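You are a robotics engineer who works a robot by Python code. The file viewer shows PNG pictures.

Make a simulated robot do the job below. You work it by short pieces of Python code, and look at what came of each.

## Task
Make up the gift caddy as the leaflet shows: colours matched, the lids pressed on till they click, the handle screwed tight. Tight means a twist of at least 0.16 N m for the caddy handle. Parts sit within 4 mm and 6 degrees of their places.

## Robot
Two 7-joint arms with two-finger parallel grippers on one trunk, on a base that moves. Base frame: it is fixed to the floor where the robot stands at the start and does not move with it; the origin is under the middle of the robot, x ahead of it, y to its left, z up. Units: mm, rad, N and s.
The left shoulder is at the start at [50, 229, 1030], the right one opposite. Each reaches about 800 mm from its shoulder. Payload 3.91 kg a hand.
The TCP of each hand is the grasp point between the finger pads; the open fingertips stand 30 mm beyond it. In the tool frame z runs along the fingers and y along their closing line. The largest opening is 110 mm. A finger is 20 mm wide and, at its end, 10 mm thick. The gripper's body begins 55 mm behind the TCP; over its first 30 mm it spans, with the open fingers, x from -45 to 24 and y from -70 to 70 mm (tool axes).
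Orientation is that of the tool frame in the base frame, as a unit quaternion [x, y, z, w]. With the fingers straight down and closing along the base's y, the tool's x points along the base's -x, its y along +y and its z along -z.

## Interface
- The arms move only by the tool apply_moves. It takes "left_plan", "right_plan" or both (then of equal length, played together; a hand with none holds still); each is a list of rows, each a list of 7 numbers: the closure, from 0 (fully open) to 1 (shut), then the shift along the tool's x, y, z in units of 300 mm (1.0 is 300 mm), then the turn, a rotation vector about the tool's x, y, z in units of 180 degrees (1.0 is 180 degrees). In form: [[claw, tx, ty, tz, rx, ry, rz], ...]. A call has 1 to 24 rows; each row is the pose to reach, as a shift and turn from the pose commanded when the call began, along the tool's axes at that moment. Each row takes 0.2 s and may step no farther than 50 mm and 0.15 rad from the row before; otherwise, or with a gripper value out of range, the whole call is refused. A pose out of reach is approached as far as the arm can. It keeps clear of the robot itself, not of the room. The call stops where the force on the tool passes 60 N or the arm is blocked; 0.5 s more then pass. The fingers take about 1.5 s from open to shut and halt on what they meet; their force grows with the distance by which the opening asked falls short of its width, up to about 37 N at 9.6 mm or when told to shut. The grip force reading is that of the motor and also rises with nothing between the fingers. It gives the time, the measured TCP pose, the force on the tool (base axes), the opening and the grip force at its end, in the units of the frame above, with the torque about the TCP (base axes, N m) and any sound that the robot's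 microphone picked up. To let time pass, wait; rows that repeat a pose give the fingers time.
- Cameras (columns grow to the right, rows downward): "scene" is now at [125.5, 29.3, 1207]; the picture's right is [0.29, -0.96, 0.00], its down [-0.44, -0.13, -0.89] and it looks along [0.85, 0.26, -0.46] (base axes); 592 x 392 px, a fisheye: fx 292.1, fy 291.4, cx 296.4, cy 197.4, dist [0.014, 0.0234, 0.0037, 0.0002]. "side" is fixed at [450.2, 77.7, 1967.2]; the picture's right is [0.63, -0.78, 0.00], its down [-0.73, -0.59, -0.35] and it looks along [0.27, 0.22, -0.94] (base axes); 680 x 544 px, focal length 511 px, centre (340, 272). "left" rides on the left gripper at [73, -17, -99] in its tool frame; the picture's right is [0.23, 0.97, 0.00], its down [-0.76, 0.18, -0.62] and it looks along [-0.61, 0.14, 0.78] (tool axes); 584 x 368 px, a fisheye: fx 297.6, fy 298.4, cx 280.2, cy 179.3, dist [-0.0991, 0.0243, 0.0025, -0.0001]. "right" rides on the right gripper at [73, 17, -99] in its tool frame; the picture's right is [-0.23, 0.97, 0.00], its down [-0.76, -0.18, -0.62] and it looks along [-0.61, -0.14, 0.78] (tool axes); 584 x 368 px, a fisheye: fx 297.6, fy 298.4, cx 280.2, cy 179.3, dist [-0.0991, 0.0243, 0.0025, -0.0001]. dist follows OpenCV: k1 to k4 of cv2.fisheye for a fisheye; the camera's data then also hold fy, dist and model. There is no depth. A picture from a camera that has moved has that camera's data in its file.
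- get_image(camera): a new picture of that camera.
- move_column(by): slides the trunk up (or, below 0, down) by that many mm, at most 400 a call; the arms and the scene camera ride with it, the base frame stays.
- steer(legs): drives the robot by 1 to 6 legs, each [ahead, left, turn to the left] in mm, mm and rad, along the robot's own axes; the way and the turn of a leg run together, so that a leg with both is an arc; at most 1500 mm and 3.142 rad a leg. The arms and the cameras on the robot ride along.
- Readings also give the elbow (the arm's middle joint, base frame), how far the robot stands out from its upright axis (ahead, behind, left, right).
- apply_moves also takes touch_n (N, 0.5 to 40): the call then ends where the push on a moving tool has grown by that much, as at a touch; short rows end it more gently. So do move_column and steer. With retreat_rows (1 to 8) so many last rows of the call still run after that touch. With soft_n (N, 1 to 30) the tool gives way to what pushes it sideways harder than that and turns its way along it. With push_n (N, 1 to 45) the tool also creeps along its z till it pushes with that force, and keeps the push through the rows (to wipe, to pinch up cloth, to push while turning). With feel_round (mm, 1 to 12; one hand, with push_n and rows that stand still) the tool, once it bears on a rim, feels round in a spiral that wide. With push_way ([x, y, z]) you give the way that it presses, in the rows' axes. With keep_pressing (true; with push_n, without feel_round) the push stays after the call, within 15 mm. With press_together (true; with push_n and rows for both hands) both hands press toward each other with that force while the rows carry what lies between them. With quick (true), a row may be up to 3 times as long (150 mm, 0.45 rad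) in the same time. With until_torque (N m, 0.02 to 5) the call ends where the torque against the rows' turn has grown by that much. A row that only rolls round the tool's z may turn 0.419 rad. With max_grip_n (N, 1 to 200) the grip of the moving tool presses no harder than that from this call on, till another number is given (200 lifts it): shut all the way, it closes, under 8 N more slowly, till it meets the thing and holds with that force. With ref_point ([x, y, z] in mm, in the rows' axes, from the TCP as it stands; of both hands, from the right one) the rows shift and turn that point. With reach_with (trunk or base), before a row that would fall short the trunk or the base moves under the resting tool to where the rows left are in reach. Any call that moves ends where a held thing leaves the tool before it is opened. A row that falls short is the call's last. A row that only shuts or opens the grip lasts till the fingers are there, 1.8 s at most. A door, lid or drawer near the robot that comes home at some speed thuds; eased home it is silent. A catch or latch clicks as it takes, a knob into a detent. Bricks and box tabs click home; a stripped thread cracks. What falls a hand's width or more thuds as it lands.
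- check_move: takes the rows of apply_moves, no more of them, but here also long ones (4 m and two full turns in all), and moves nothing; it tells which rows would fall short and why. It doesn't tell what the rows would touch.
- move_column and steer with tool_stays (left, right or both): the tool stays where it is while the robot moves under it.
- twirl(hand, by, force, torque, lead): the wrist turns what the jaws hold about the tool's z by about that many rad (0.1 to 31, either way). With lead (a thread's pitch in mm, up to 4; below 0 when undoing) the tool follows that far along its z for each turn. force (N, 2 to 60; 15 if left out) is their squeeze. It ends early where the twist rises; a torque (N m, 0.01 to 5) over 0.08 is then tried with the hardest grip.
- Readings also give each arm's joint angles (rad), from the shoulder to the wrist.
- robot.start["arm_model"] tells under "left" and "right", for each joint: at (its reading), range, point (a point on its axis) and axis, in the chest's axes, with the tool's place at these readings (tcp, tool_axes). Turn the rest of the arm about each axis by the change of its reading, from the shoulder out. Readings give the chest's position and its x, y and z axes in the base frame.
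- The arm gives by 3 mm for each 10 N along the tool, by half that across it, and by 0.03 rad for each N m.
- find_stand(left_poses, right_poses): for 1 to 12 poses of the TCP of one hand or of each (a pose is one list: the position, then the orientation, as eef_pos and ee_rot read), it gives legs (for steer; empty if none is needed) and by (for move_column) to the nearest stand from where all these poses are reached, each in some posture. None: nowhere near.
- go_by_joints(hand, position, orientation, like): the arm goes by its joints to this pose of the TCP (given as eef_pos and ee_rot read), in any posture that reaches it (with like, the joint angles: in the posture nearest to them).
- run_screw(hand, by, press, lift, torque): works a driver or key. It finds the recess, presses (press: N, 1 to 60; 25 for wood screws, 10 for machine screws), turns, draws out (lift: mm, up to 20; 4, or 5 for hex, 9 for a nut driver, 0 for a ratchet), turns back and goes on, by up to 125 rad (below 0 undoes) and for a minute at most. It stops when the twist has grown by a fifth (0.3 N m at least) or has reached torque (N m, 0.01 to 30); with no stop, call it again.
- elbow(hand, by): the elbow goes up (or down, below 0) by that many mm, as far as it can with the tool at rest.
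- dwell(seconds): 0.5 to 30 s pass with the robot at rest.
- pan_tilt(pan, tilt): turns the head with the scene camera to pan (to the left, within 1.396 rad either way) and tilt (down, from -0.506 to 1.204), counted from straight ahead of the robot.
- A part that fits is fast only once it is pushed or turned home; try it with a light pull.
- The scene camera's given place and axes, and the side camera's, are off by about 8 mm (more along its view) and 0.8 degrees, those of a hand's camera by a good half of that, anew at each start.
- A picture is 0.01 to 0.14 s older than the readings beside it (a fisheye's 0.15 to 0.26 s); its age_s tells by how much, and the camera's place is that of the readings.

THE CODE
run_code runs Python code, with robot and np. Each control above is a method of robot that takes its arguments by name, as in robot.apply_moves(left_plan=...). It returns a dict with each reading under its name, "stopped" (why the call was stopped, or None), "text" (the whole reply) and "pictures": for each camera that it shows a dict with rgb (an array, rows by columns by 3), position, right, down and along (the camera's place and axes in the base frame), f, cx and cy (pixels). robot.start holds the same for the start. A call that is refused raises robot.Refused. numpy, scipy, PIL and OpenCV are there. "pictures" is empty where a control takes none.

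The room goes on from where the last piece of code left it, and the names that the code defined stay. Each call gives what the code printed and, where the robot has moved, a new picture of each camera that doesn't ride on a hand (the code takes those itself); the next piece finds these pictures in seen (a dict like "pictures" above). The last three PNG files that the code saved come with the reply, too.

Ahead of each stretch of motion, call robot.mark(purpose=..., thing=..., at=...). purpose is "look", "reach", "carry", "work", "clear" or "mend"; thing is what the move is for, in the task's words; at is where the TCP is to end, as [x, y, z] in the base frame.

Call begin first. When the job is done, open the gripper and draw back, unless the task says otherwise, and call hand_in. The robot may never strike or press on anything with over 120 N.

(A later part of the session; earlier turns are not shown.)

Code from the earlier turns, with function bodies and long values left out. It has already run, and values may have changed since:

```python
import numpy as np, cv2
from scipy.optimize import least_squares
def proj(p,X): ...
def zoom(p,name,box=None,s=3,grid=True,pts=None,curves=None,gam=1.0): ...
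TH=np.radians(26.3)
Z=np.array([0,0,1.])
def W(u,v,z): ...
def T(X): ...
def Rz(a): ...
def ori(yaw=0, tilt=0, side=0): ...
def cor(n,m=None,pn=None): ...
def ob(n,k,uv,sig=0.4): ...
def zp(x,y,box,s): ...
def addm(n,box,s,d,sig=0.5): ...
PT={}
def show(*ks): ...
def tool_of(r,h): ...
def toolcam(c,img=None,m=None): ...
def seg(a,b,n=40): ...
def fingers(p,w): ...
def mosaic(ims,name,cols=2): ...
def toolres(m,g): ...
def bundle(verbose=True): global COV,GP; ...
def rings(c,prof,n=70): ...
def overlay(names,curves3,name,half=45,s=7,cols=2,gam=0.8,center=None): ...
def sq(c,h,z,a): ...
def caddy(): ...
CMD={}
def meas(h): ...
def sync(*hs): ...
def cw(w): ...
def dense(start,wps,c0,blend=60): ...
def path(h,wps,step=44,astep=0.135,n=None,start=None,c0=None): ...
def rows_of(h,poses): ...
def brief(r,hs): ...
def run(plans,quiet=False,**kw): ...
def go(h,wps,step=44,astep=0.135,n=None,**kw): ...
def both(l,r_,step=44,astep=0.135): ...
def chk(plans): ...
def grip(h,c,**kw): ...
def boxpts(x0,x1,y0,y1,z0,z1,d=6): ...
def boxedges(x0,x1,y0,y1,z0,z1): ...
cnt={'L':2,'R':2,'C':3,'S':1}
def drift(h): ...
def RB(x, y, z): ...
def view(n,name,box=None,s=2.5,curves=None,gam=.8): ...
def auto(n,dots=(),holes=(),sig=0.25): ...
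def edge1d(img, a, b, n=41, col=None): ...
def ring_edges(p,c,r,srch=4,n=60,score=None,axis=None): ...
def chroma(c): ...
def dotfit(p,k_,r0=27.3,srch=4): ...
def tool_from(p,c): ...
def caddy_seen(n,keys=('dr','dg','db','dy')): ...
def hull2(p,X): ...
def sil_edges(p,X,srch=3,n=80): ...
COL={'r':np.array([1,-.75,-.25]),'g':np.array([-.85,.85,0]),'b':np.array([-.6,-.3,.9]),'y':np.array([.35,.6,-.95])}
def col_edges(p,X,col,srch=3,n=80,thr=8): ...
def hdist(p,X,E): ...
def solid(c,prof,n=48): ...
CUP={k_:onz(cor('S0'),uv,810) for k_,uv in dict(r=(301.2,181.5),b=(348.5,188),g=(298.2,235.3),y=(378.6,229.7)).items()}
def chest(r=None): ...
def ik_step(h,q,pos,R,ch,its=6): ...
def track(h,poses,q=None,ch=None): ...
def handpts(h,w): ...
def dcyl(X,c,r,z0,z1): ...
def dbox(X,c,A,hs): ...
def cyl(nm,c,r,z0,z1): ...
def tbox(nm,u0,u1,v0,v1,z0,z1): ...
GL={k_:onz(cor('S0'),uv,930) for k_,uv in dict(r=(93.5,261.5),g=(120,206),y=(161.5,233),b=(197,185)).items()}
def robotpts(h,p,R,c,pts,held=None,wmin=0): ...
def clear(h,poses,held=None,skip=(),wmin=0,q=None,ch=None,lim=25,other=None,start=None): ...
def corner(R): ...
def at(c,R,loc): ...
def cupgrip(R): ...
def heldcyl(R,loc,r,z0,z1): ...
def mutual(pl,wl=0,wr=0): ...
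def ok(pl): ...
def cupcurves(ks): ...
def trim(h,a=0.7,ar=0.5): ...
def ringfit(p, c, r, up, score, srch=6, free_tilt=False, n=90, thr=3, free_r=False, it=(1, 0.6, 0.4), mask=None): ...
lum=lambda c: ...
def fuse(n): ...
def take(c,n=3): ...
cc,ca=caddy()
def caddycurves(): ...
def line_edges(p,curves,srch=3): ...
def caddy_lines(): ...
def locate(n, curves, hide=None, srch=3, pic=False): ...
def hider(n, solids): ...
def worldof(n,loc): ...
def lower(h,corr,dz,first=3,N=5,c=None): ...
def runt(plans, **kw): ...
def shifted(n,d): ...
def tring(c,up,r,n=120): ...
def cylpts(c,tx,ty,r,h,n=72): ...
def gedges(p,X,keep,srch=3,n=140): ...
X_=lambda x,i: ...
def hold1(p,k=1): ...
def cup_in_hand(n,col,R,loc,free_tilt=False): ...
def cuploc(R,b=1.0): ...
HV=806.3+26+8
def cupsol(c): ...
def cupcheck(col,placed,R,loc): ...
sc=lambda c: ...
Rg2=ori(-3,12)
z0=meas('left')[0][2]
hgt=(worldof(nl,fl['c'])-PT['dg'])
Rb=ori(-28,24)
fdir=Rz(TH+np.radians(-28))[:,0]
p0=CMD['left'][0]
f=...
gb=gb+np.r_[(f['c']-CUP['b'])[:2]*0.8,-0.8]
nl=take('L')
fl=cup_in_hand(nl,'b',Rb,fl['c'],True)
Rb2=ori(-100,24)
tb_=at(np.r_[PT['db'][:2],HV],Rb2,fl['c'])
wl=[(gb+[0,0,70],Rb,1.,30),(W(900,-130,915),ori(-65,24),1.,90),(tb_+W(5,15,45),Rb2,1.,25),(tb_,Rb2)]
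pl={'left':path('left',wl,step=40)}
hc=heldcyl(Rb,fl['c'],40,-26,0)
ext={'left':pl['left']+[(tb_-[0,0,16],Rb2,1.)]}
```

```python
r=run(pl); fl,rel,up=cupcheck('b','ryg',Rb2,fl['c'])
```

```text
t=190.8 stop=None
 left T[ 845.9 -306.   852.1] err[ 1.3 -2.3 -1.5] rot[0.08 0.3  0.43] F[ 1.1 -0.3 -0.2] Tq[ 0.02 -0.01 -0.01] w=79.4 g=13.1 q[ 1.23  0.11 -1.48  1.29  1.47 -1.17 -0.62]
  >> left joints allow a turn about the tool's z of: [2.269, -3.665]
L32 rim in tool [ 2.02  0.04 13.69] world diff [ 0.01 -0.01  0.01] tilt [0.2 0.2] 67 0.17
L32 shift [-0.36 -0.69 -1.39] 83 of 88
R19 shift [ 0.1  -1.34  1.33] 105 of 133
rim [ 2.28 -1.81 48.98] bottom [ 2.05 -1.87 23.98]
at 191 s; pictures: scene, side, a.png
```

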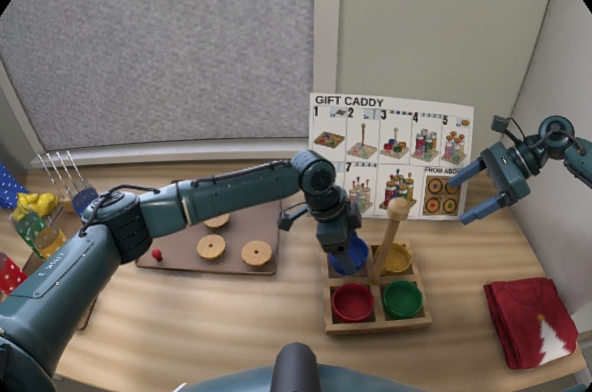

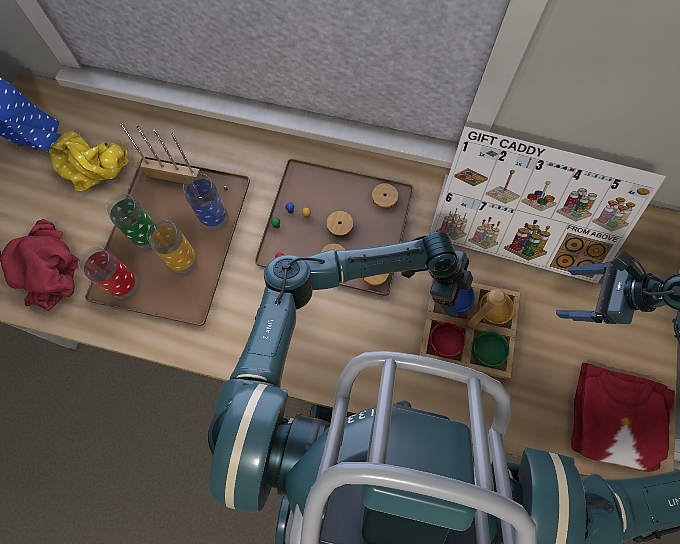

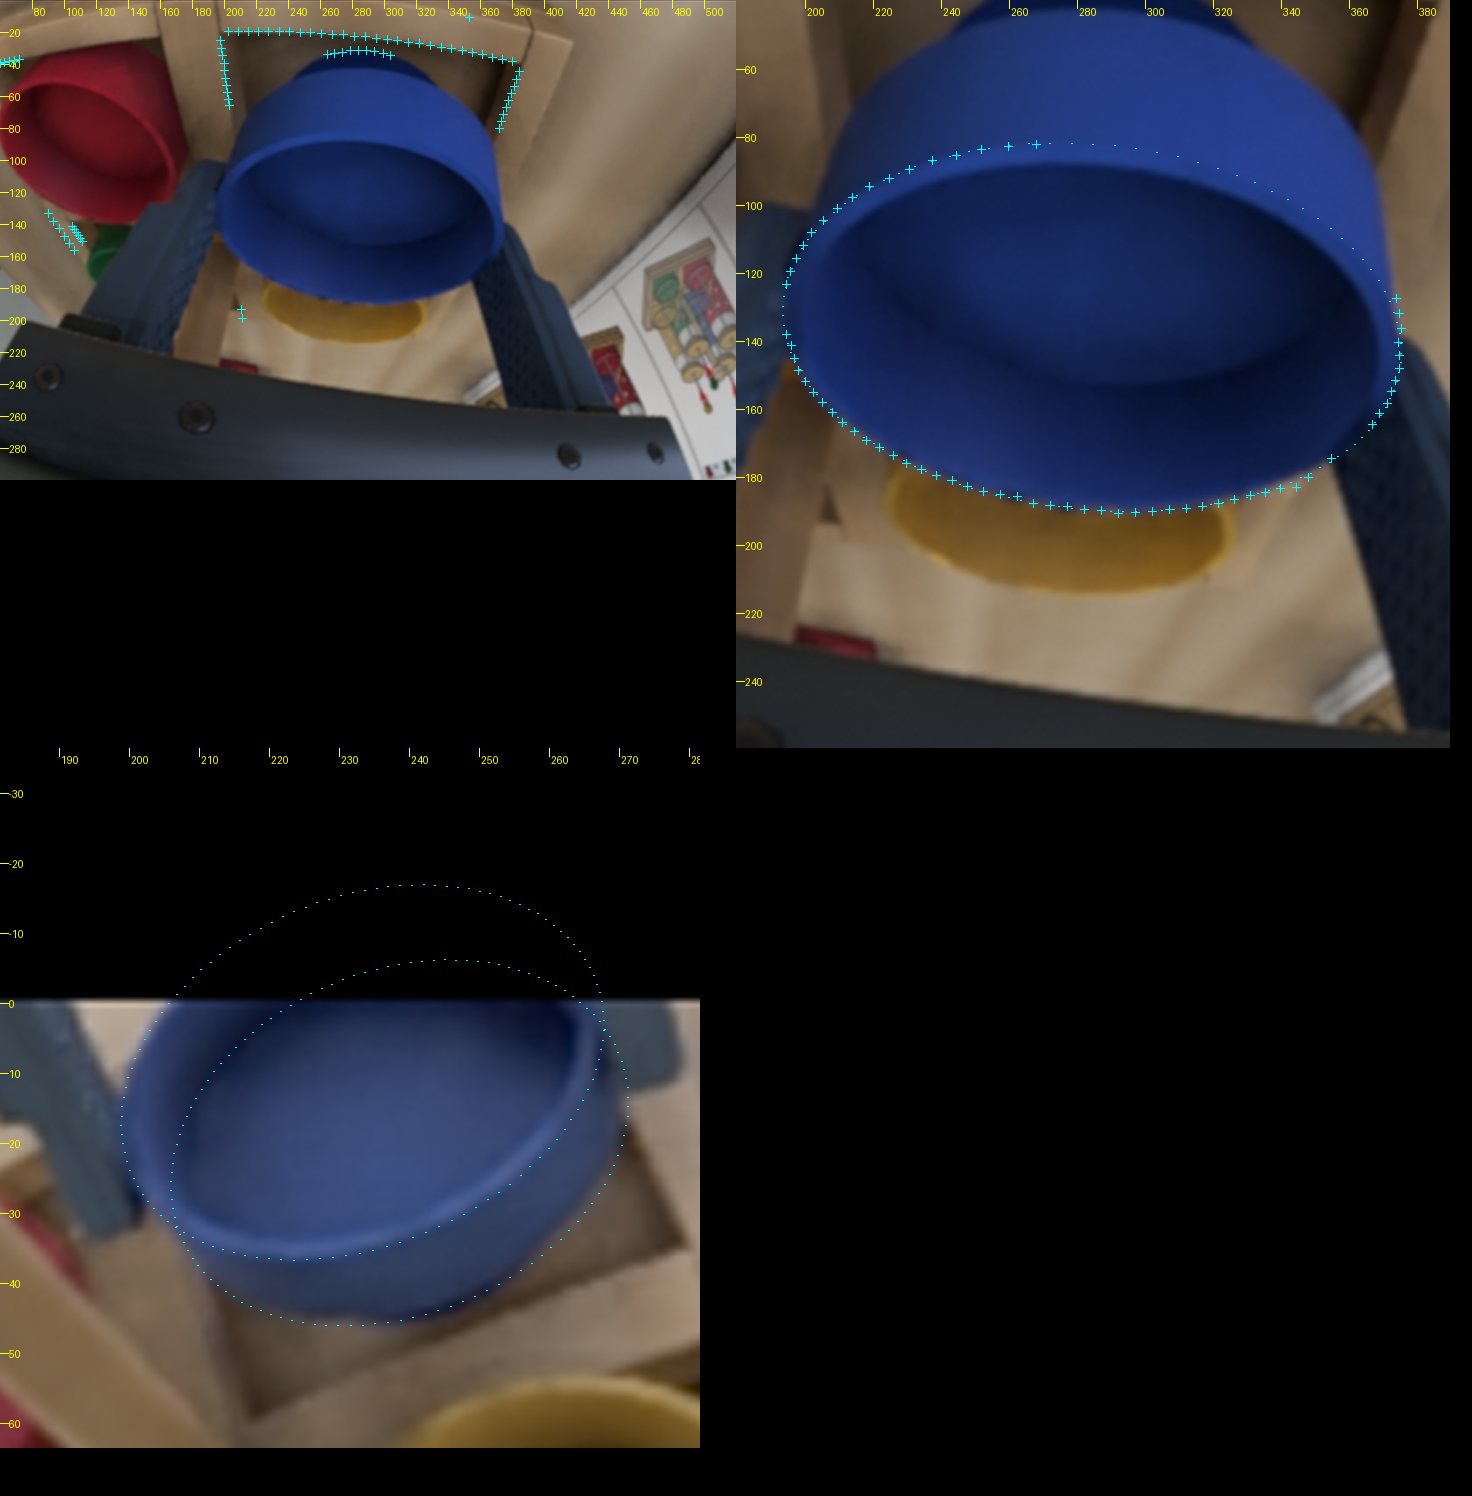

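```python
z0=meas('left')[0][2]
r=runt({'left':hold1(lower('left',W(-2.1,2.4,0),16.0,0.5,6))},touch_n=7); print(meas('left')[0][2]-z0)
nl=take('L'); fl=cup_in_hand(nl,'b',Rb2,fl['c'],True); hgt=(worldof(nl,fl['c'])-PT['db']); print(T(hgt))
if hgt[2]<35:
    robot.mark(purpose='clear',thing='blue cup',at=list(CMD['left'][0]+[0,0,40]))
    r=run({'left':[(CMD['left'][0],Rb2,cw(86))]},quiet=True)
    nl,nr=take('L'),take('R'); f=cup_in_hand(nl,'b',Rb2,fl['c']+Rb2.T@[0,0,-(hgt[2]-26)],True); print(T(worldof(nl,f['c'])-PT['db']))
view(nl,'a.png',(60,0,520,300),2.5)
```

```text
t=192.8 stop=stopped in row 7 (left hand): the force on the tool changed by as much as was asked; the commanded pose now lies on the row's line, as far along as the tool got
 left T[ 843.7 -300.9  845.7] err[1.2 0.4 8.1] rot[-0.09  0.48 -0.18] F[ 0.  -0.6  0.7] Tq[ 0.01  0.02 -0.04] w=79.4 g=12.8 q[ 1.21  0.12 -1.48  1.29  1.47 -1.17 -0.64]
  >> left joints allow a turn about the tool's z of: [2.269, -3.665]
  >> stopped in row 7 (left hand): the force on the tool changed by as much as was asked; the commanded pose now lies on the row's line, as far along as the tool got
-6.399999999999977
L33 rim in tool [ 2.06  0.06 13.7 ] world diff [ 0.02  0.02 -0.02] tilt [0.4 0.2] 68 0.17
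[-0.95559817  1.81550376 39.36135935]
at 193 s; pictures: scene, side, a.png
```

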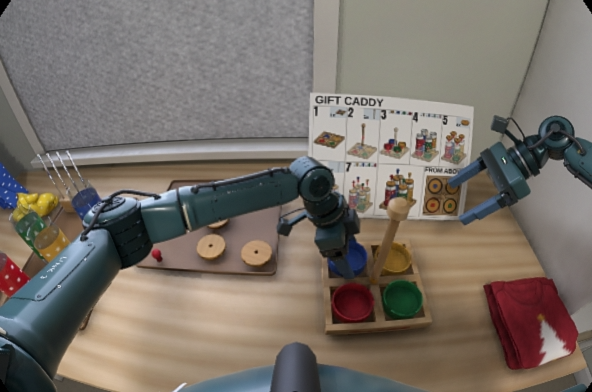

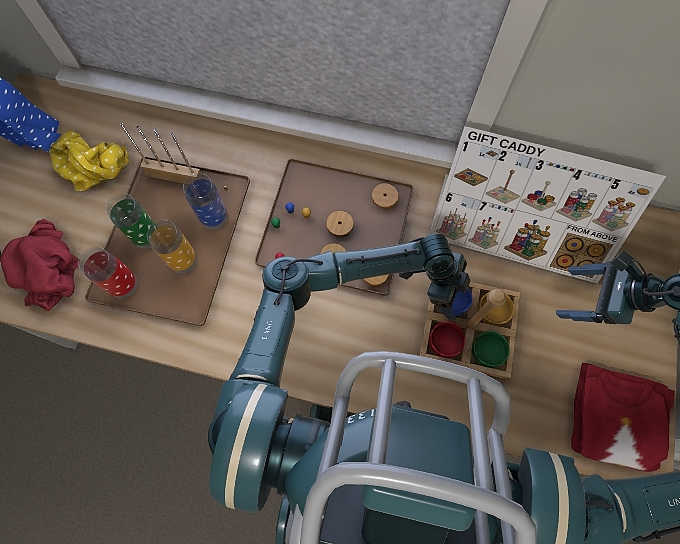

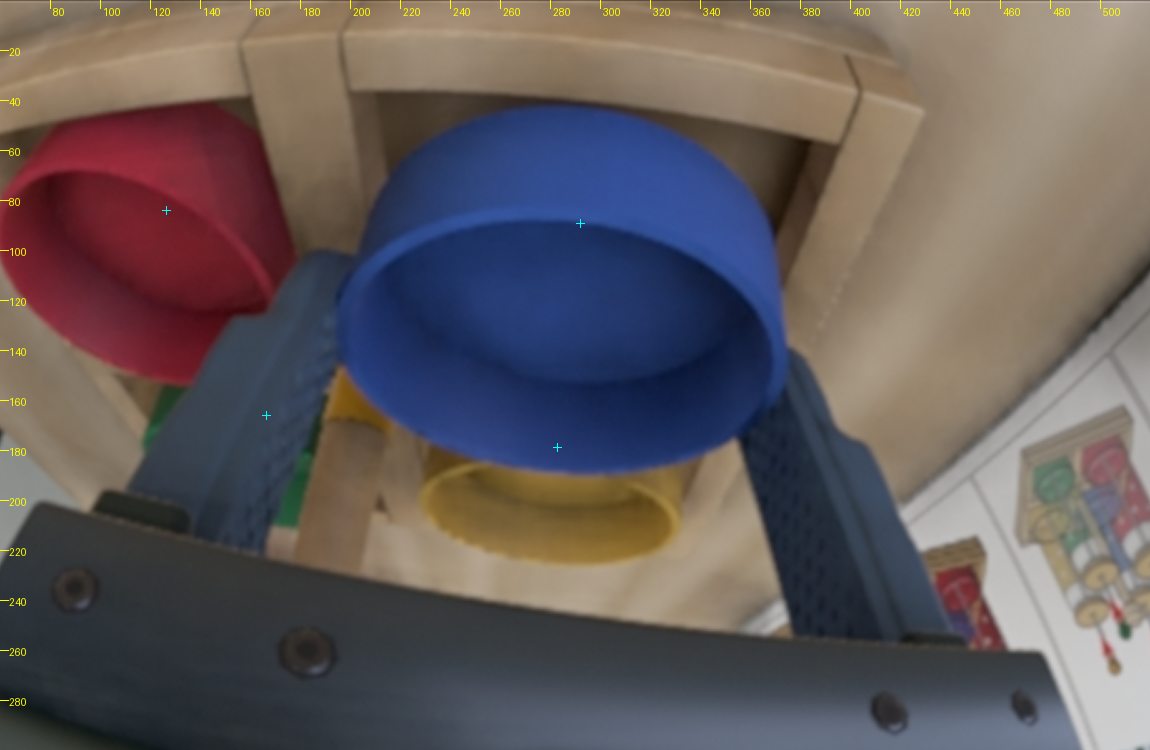

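```python
fl,rel,up=cupcheck('b','ryg',Rb2,fl['c'])
nl='L'+str(cnt['L']-1); nr='R'+str(cnt['R']-1)
c=worldof(nl,fl['c']); sol=[cupsol(c),solid(cc,[(9,806),(9,900)])]+[cupsol(PT['d'+k_]+[0,0,26]) for k_ in 'ryg']
dl_=locate(nl,caddy_lines(),hider(nl,sol)); pL=shifted(nl,dl_)
zoom(pL,'b.png',(150,0,440,200),5,curves=[proj(pL,c_) for c_ in caddy_lines()+[tring(c-dl_-26*up,up,40)]],gam=.7)
dr_=locate(nr,caddy_lines(),hider(nr,sol)); pR=shifted(nr,dr_)
zoom(pR,'c.png',(180,0,300,80),11,curves=[proj(pR,c_) for c_ in caddy_lines()+[tring(c-dl_-d*up,up,40) for d in(0,26)]],gam=.7)
```

```text
L34 rim in tool [ 2.07  0.06 13.68] world diff [0.01 0.02 0.01] tilt [0.4 0.2] 67 0.15
L34 shift [ 0.55  1.1  -0.49] 66 of 76
R20 shift [ 0.01 -1.14  1.66] 102 of 132
rim [-1.5   0.73 39.86] bottom [-1.89  0.64 14.86]
L34 shift [ 0.55  1.1  -0.49] 66 of 76
R20 shift [ 0.   -1.14  1.65] 104 of 136
at 193 s; pictures: a.png, b.png, c.png
```

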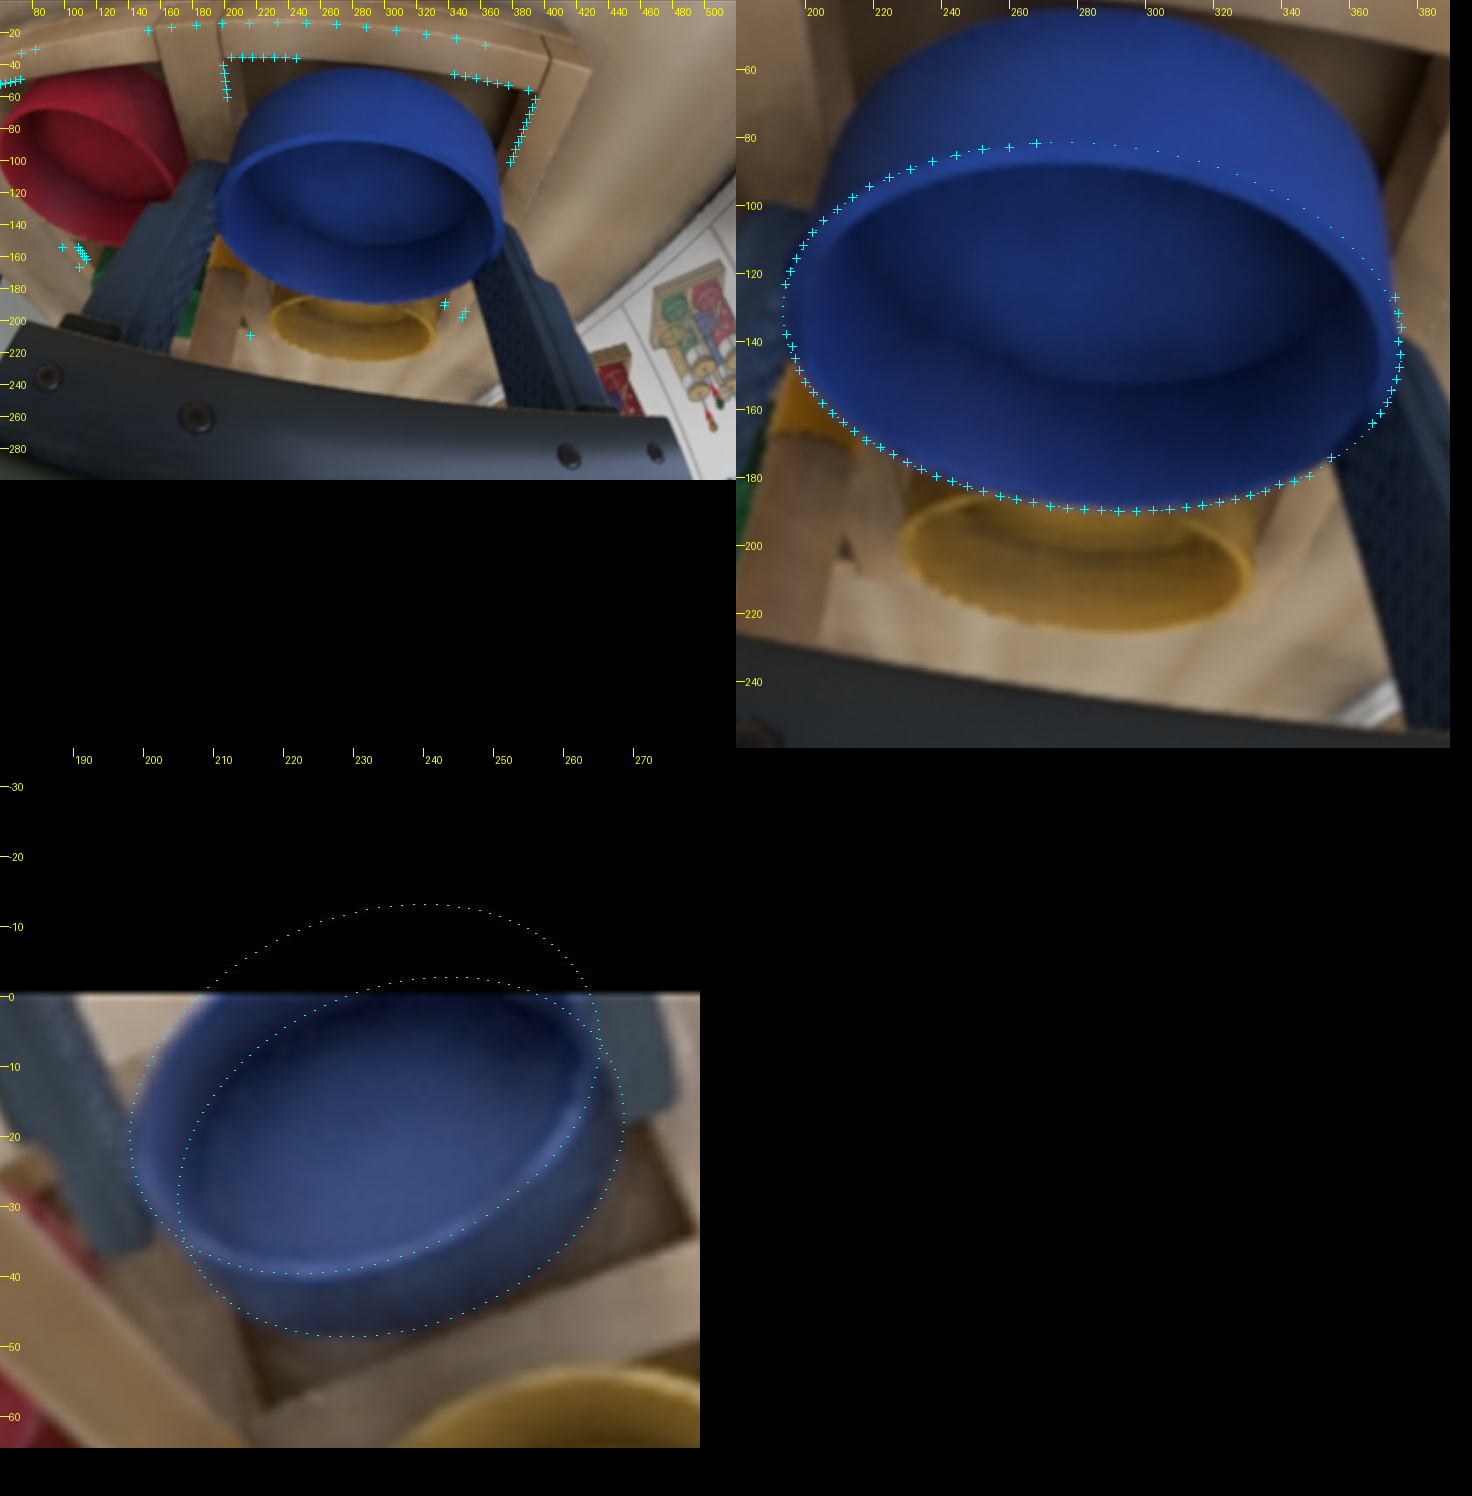

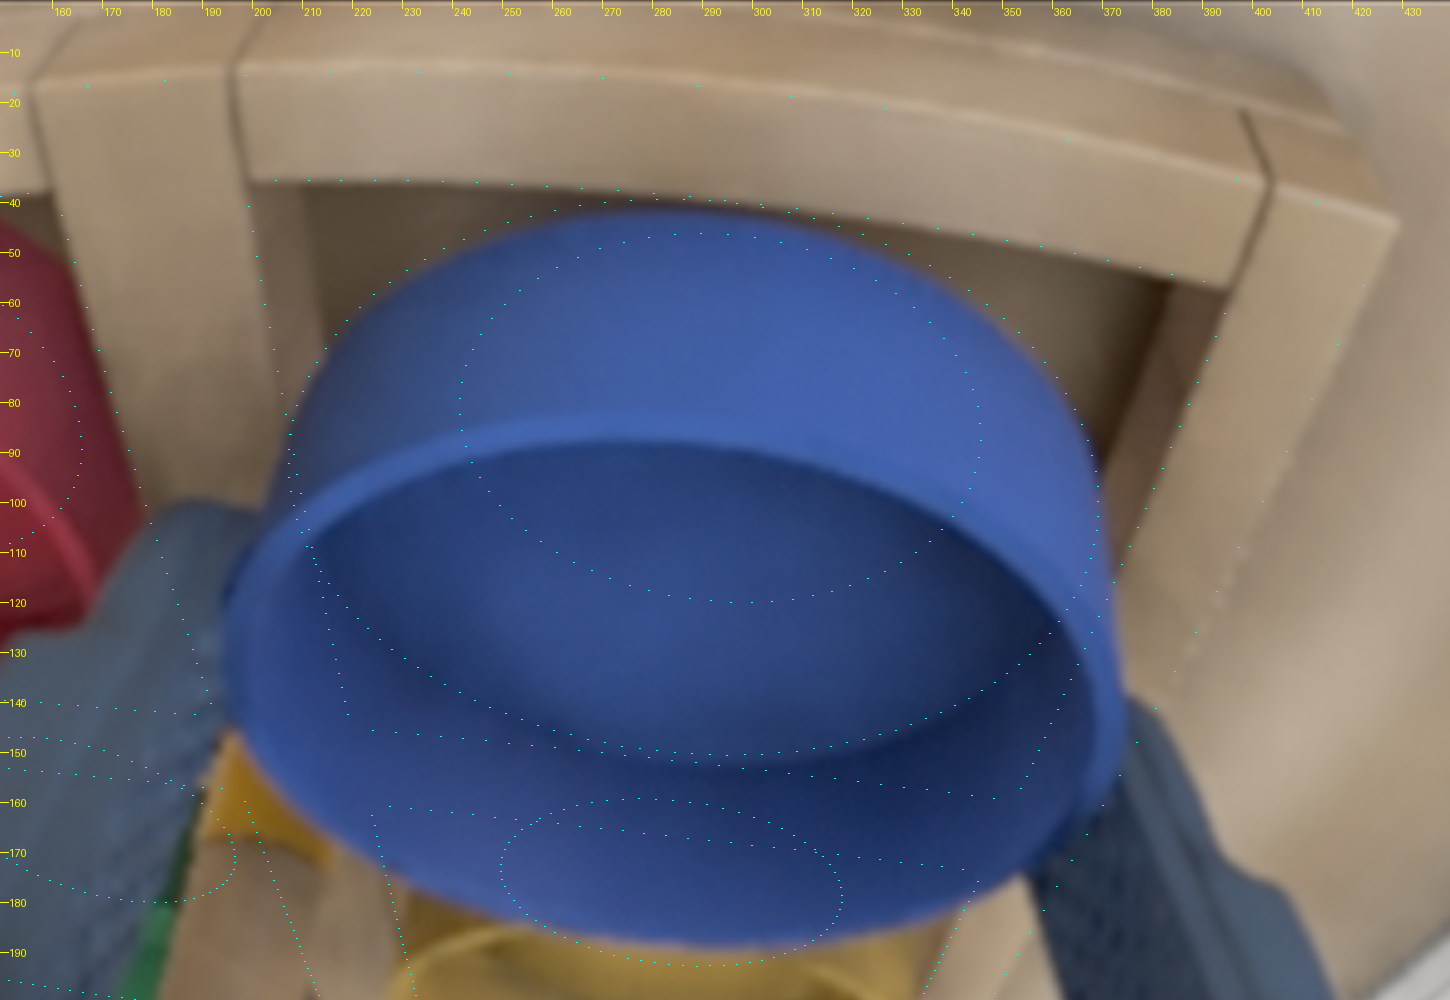

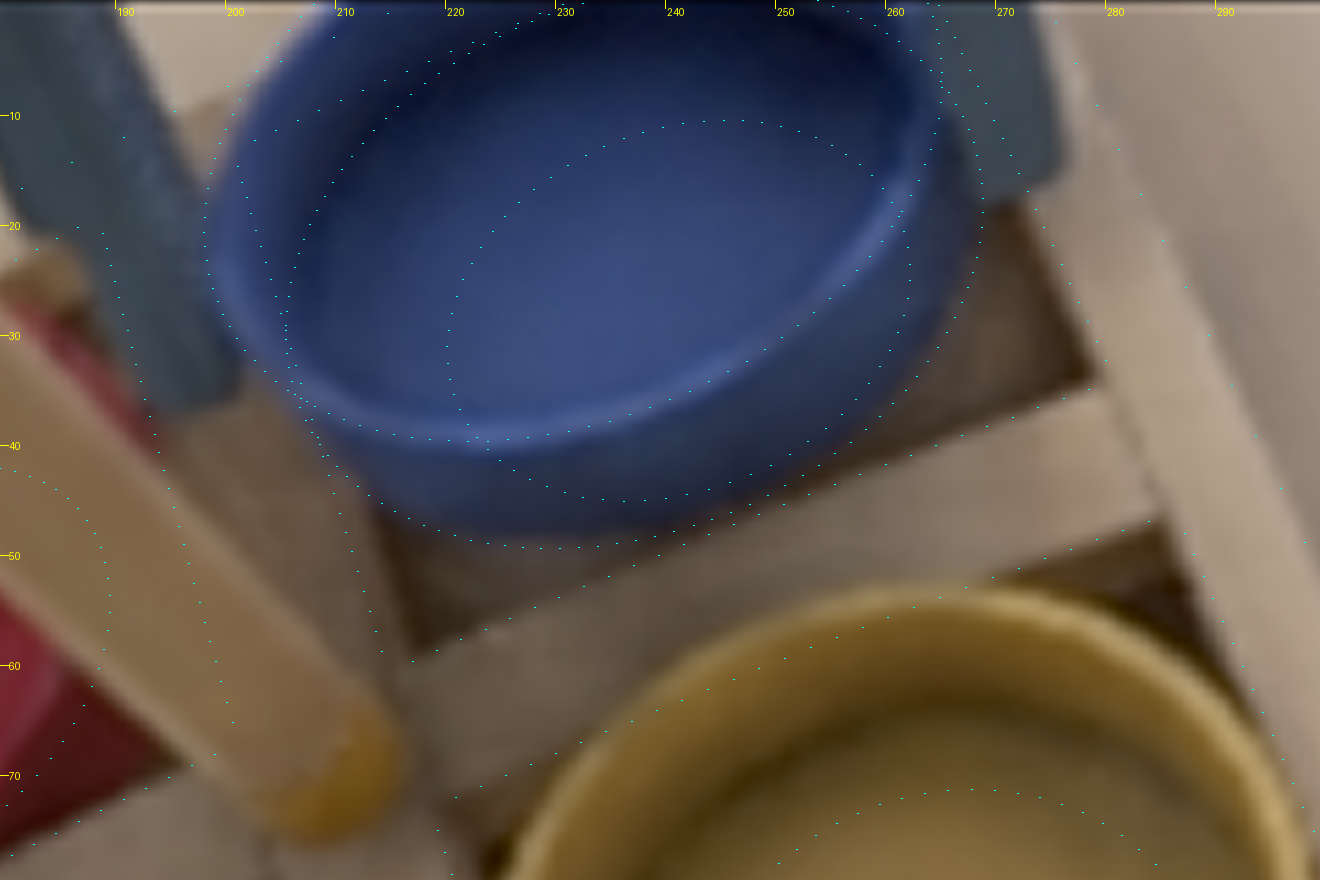

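```python
z0=meas('left')[0][2]
r=runt({'left':hold1(lower('left',W(1.6,-0.4,0),7.0,-0.3,4))},touch_n=7); print(meas('left')[0][2]-z0)
nl=take('L'); fl=cup_in_hand(nl,'b',Rb2,fl['c'],True); hgt=(worldof(nl,fl['c'])-PT['db']); print(T(hgt))
if hgt[2]<35.5:
    robot.mark(purpose='clear',thing='blue cup',at=list(CMD['left'][0]+[0,0,40]))
    r=run({'left':[(CMD['left'][0],Rb2,cw(86))]},quiet=True)
    nl,nr=take('L'),take('R'); f=cup_in_hand(nl,'b',Rb2,fl['c']+Rb2.T@[0,0,-(hgt[2]-26)],True); print(T(worldof(nl,f['c'])-PT['db']))
view(nl,'a.png',(60,0,520,300),2.5)
```

```text
t=194.2 stop=None
 left T[ 843.9 -301.9  840.8] err[-0.2 -0.2  0.6] rot[ 0.12 -0.13  0.1 ] F[ 0.9 -0.6  4.3] Tq[ 0.16 -0.04  0.01] w=79.2 g=13.5 q[ 1.2   0.12 -1.49  1.28  1.45 -1.16 -0.63]
  >> left joints allow a turn about the tool's z of: [2.269, -3.665]
-4.900000000000091
L35 rim in tool [ 1.79  0.11 13.9 ] world diff [-0.02 -0.35 -0.08] tilt [ 0.3 -0.9] 66 0.22
[ 0.44960899  1.25273792 34.86776446]
t=195.2 stop=None
 left T[ 843.8 -301.9  840.7] err[-0.3 -0.3  0.5] rot[ 0.12 -0.13  0.1 ] F[ 0.2 -0.4  0.3] Tq[0.02 0.01 0.03] w=86.3 g=0.0 q[ 1.2   0.12 -1.49  1.28  1.45 -1.16 -0.63]
  >> left joints allow a turn about the tool's z of: [2.269, -3.665]
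L36 rim in tool [ 5.56 -0.09 20.43] world diff [-0.06  0.81  1.37] tilt [0.1 0.4] 76 0.13
[ 0.31864824  2.04748776 27.22827463]
at 195 s; pictures: scene, side, a.png
```

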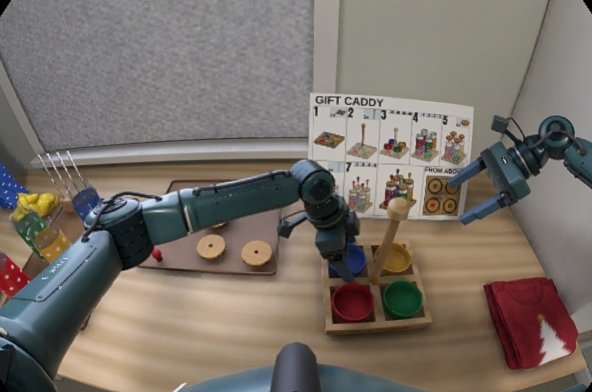

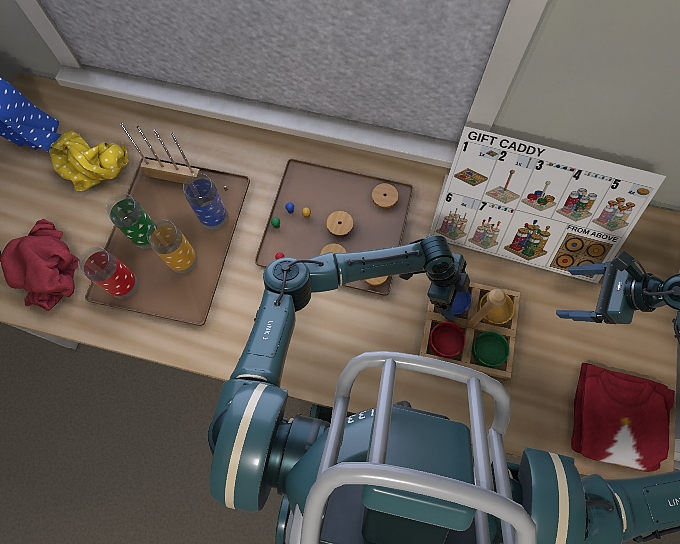

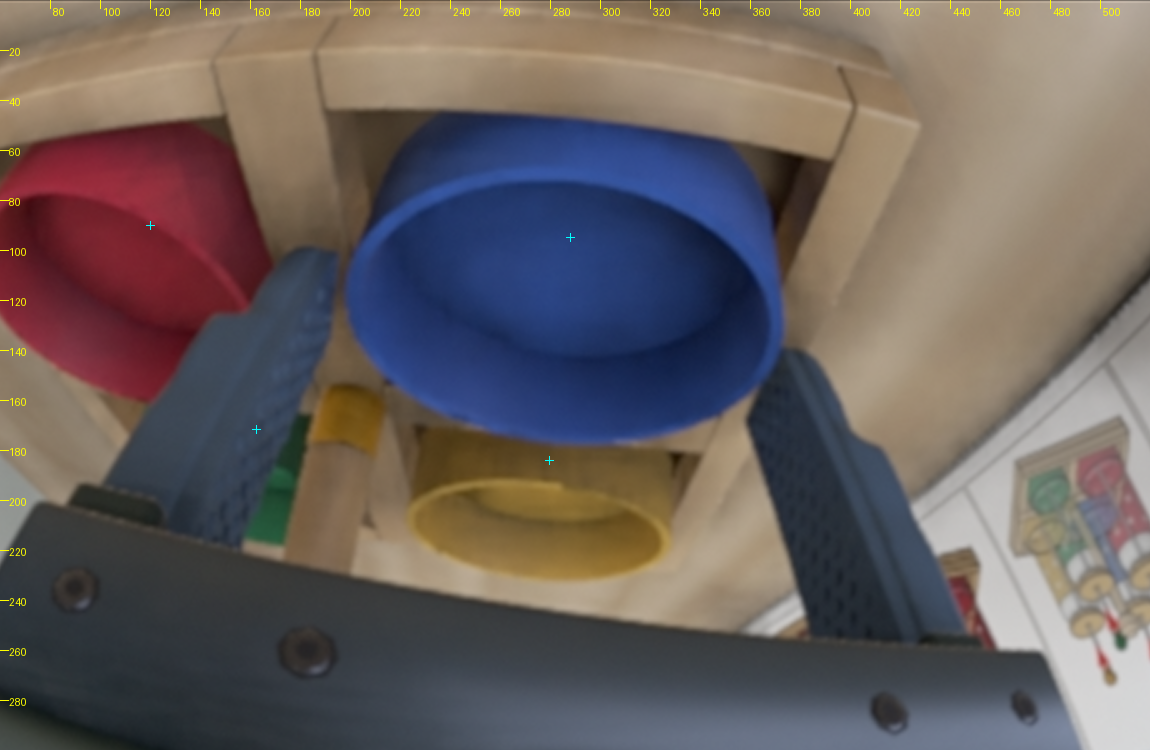

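```python
cyl('cupb',PT['db'],40.5,792,818.5)
useg={'b':['S0','C2','C3','L1','L5','R1','L21'],'y':['S0','C0','C2','C3','L5'],'g':['S0','C2','L0','C0'],'r':['S0','C0','C1','L0','C3']}
gd=np.array([35.,805,905])
for it,sr in enumerate((6,4,2.5,2)):
    ED={(k_,n):col_edges(cor(n),solid(GL[k_],[(gd[0],gd[1]),(gd[0],gd[2])]),k_,sr) for k_ in useg for n in useg[k_]}; PP={n:cor(n) for _,n in ED}
    def f(x): return np.concatenate([hdist(PP[n],solid(x[3+2*'rgby'.index(k_):],[(x[0],x[1]),(x[0],x[2])]),E) for (k_,n),E in ED.items() if len(E)])
    s=least_squares(f,np.r_[gd,np.concatenate([GL[k_][:2] for k_ in'rgby'])],loss='cauchy',f_scale=0.5 if it>1 else 1.5,diff_step=1e-5); gd=s.x[:3]
    for i,k_ in enumerate('rgby'): GL[k_]=np.r_[s.x[3+2*i:5+2*i],gd[2]]
    print(gd.round(2),np.median(abs(s.fun)).round(2),{k_:T(GL[k_])[:2].round(1) for k_ in GL})
gc=lambda ks,prof:[c for k_ in ks for c in rings(GL[k_],prof,50)]
prof=[(gd[0]-.5,gd[1]),(gd[0]-.5,gd[2]),(33,935),(33,786)]
view('S0','a.png',(70,160,240,310),8,gc('rgby',prof)); view('C2','b.png',(0,195,150,345),9,gc('rgby',prof))
mosaic([view('L1',None,(210,10,320,130),6,gc('b',prof)),view('L21',None,(440,160,540,310),5,gc('b',prof)),view('L0',None,(430,100,560,260),5,gc('rg',prof)),view('L3',None,(210,0,360,40),5,gc('b',prof))],'c.png')
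```

```text
[ 35.31 814.62 920.04] 0.27 {'r': array([714.4, 474.3]), 'g': array([849.1, 465.6]), 'y': array([806.1, 354.5]), 'b': array([934.1, 314.4])}
[ 35.43 814.84 920.03] 0.25 {'r': array([714.3, 474.2]), 'g': array([849.1, 465.2]), 'y': array([806. , 354.5]), 'b': array([934. , 314.4])}
[ 35.51 815.04 920.01] 0.24 {'r': array([714.3, 474.2]), 'g': array([848.9, 465.3]), 'y': array([806. , 354.5]), 'b': array([934.1, 314.4])}
[ 35.51 815.06 920.  ] 0.24 {'r': array([714.3, 474.2]), 'g': array([849. , 465.3]), 'y': array([806. , 354.5]), 'b': array([934.1, 314.4])}
at 195 s; pictures: a.png, b.png, c.png
```

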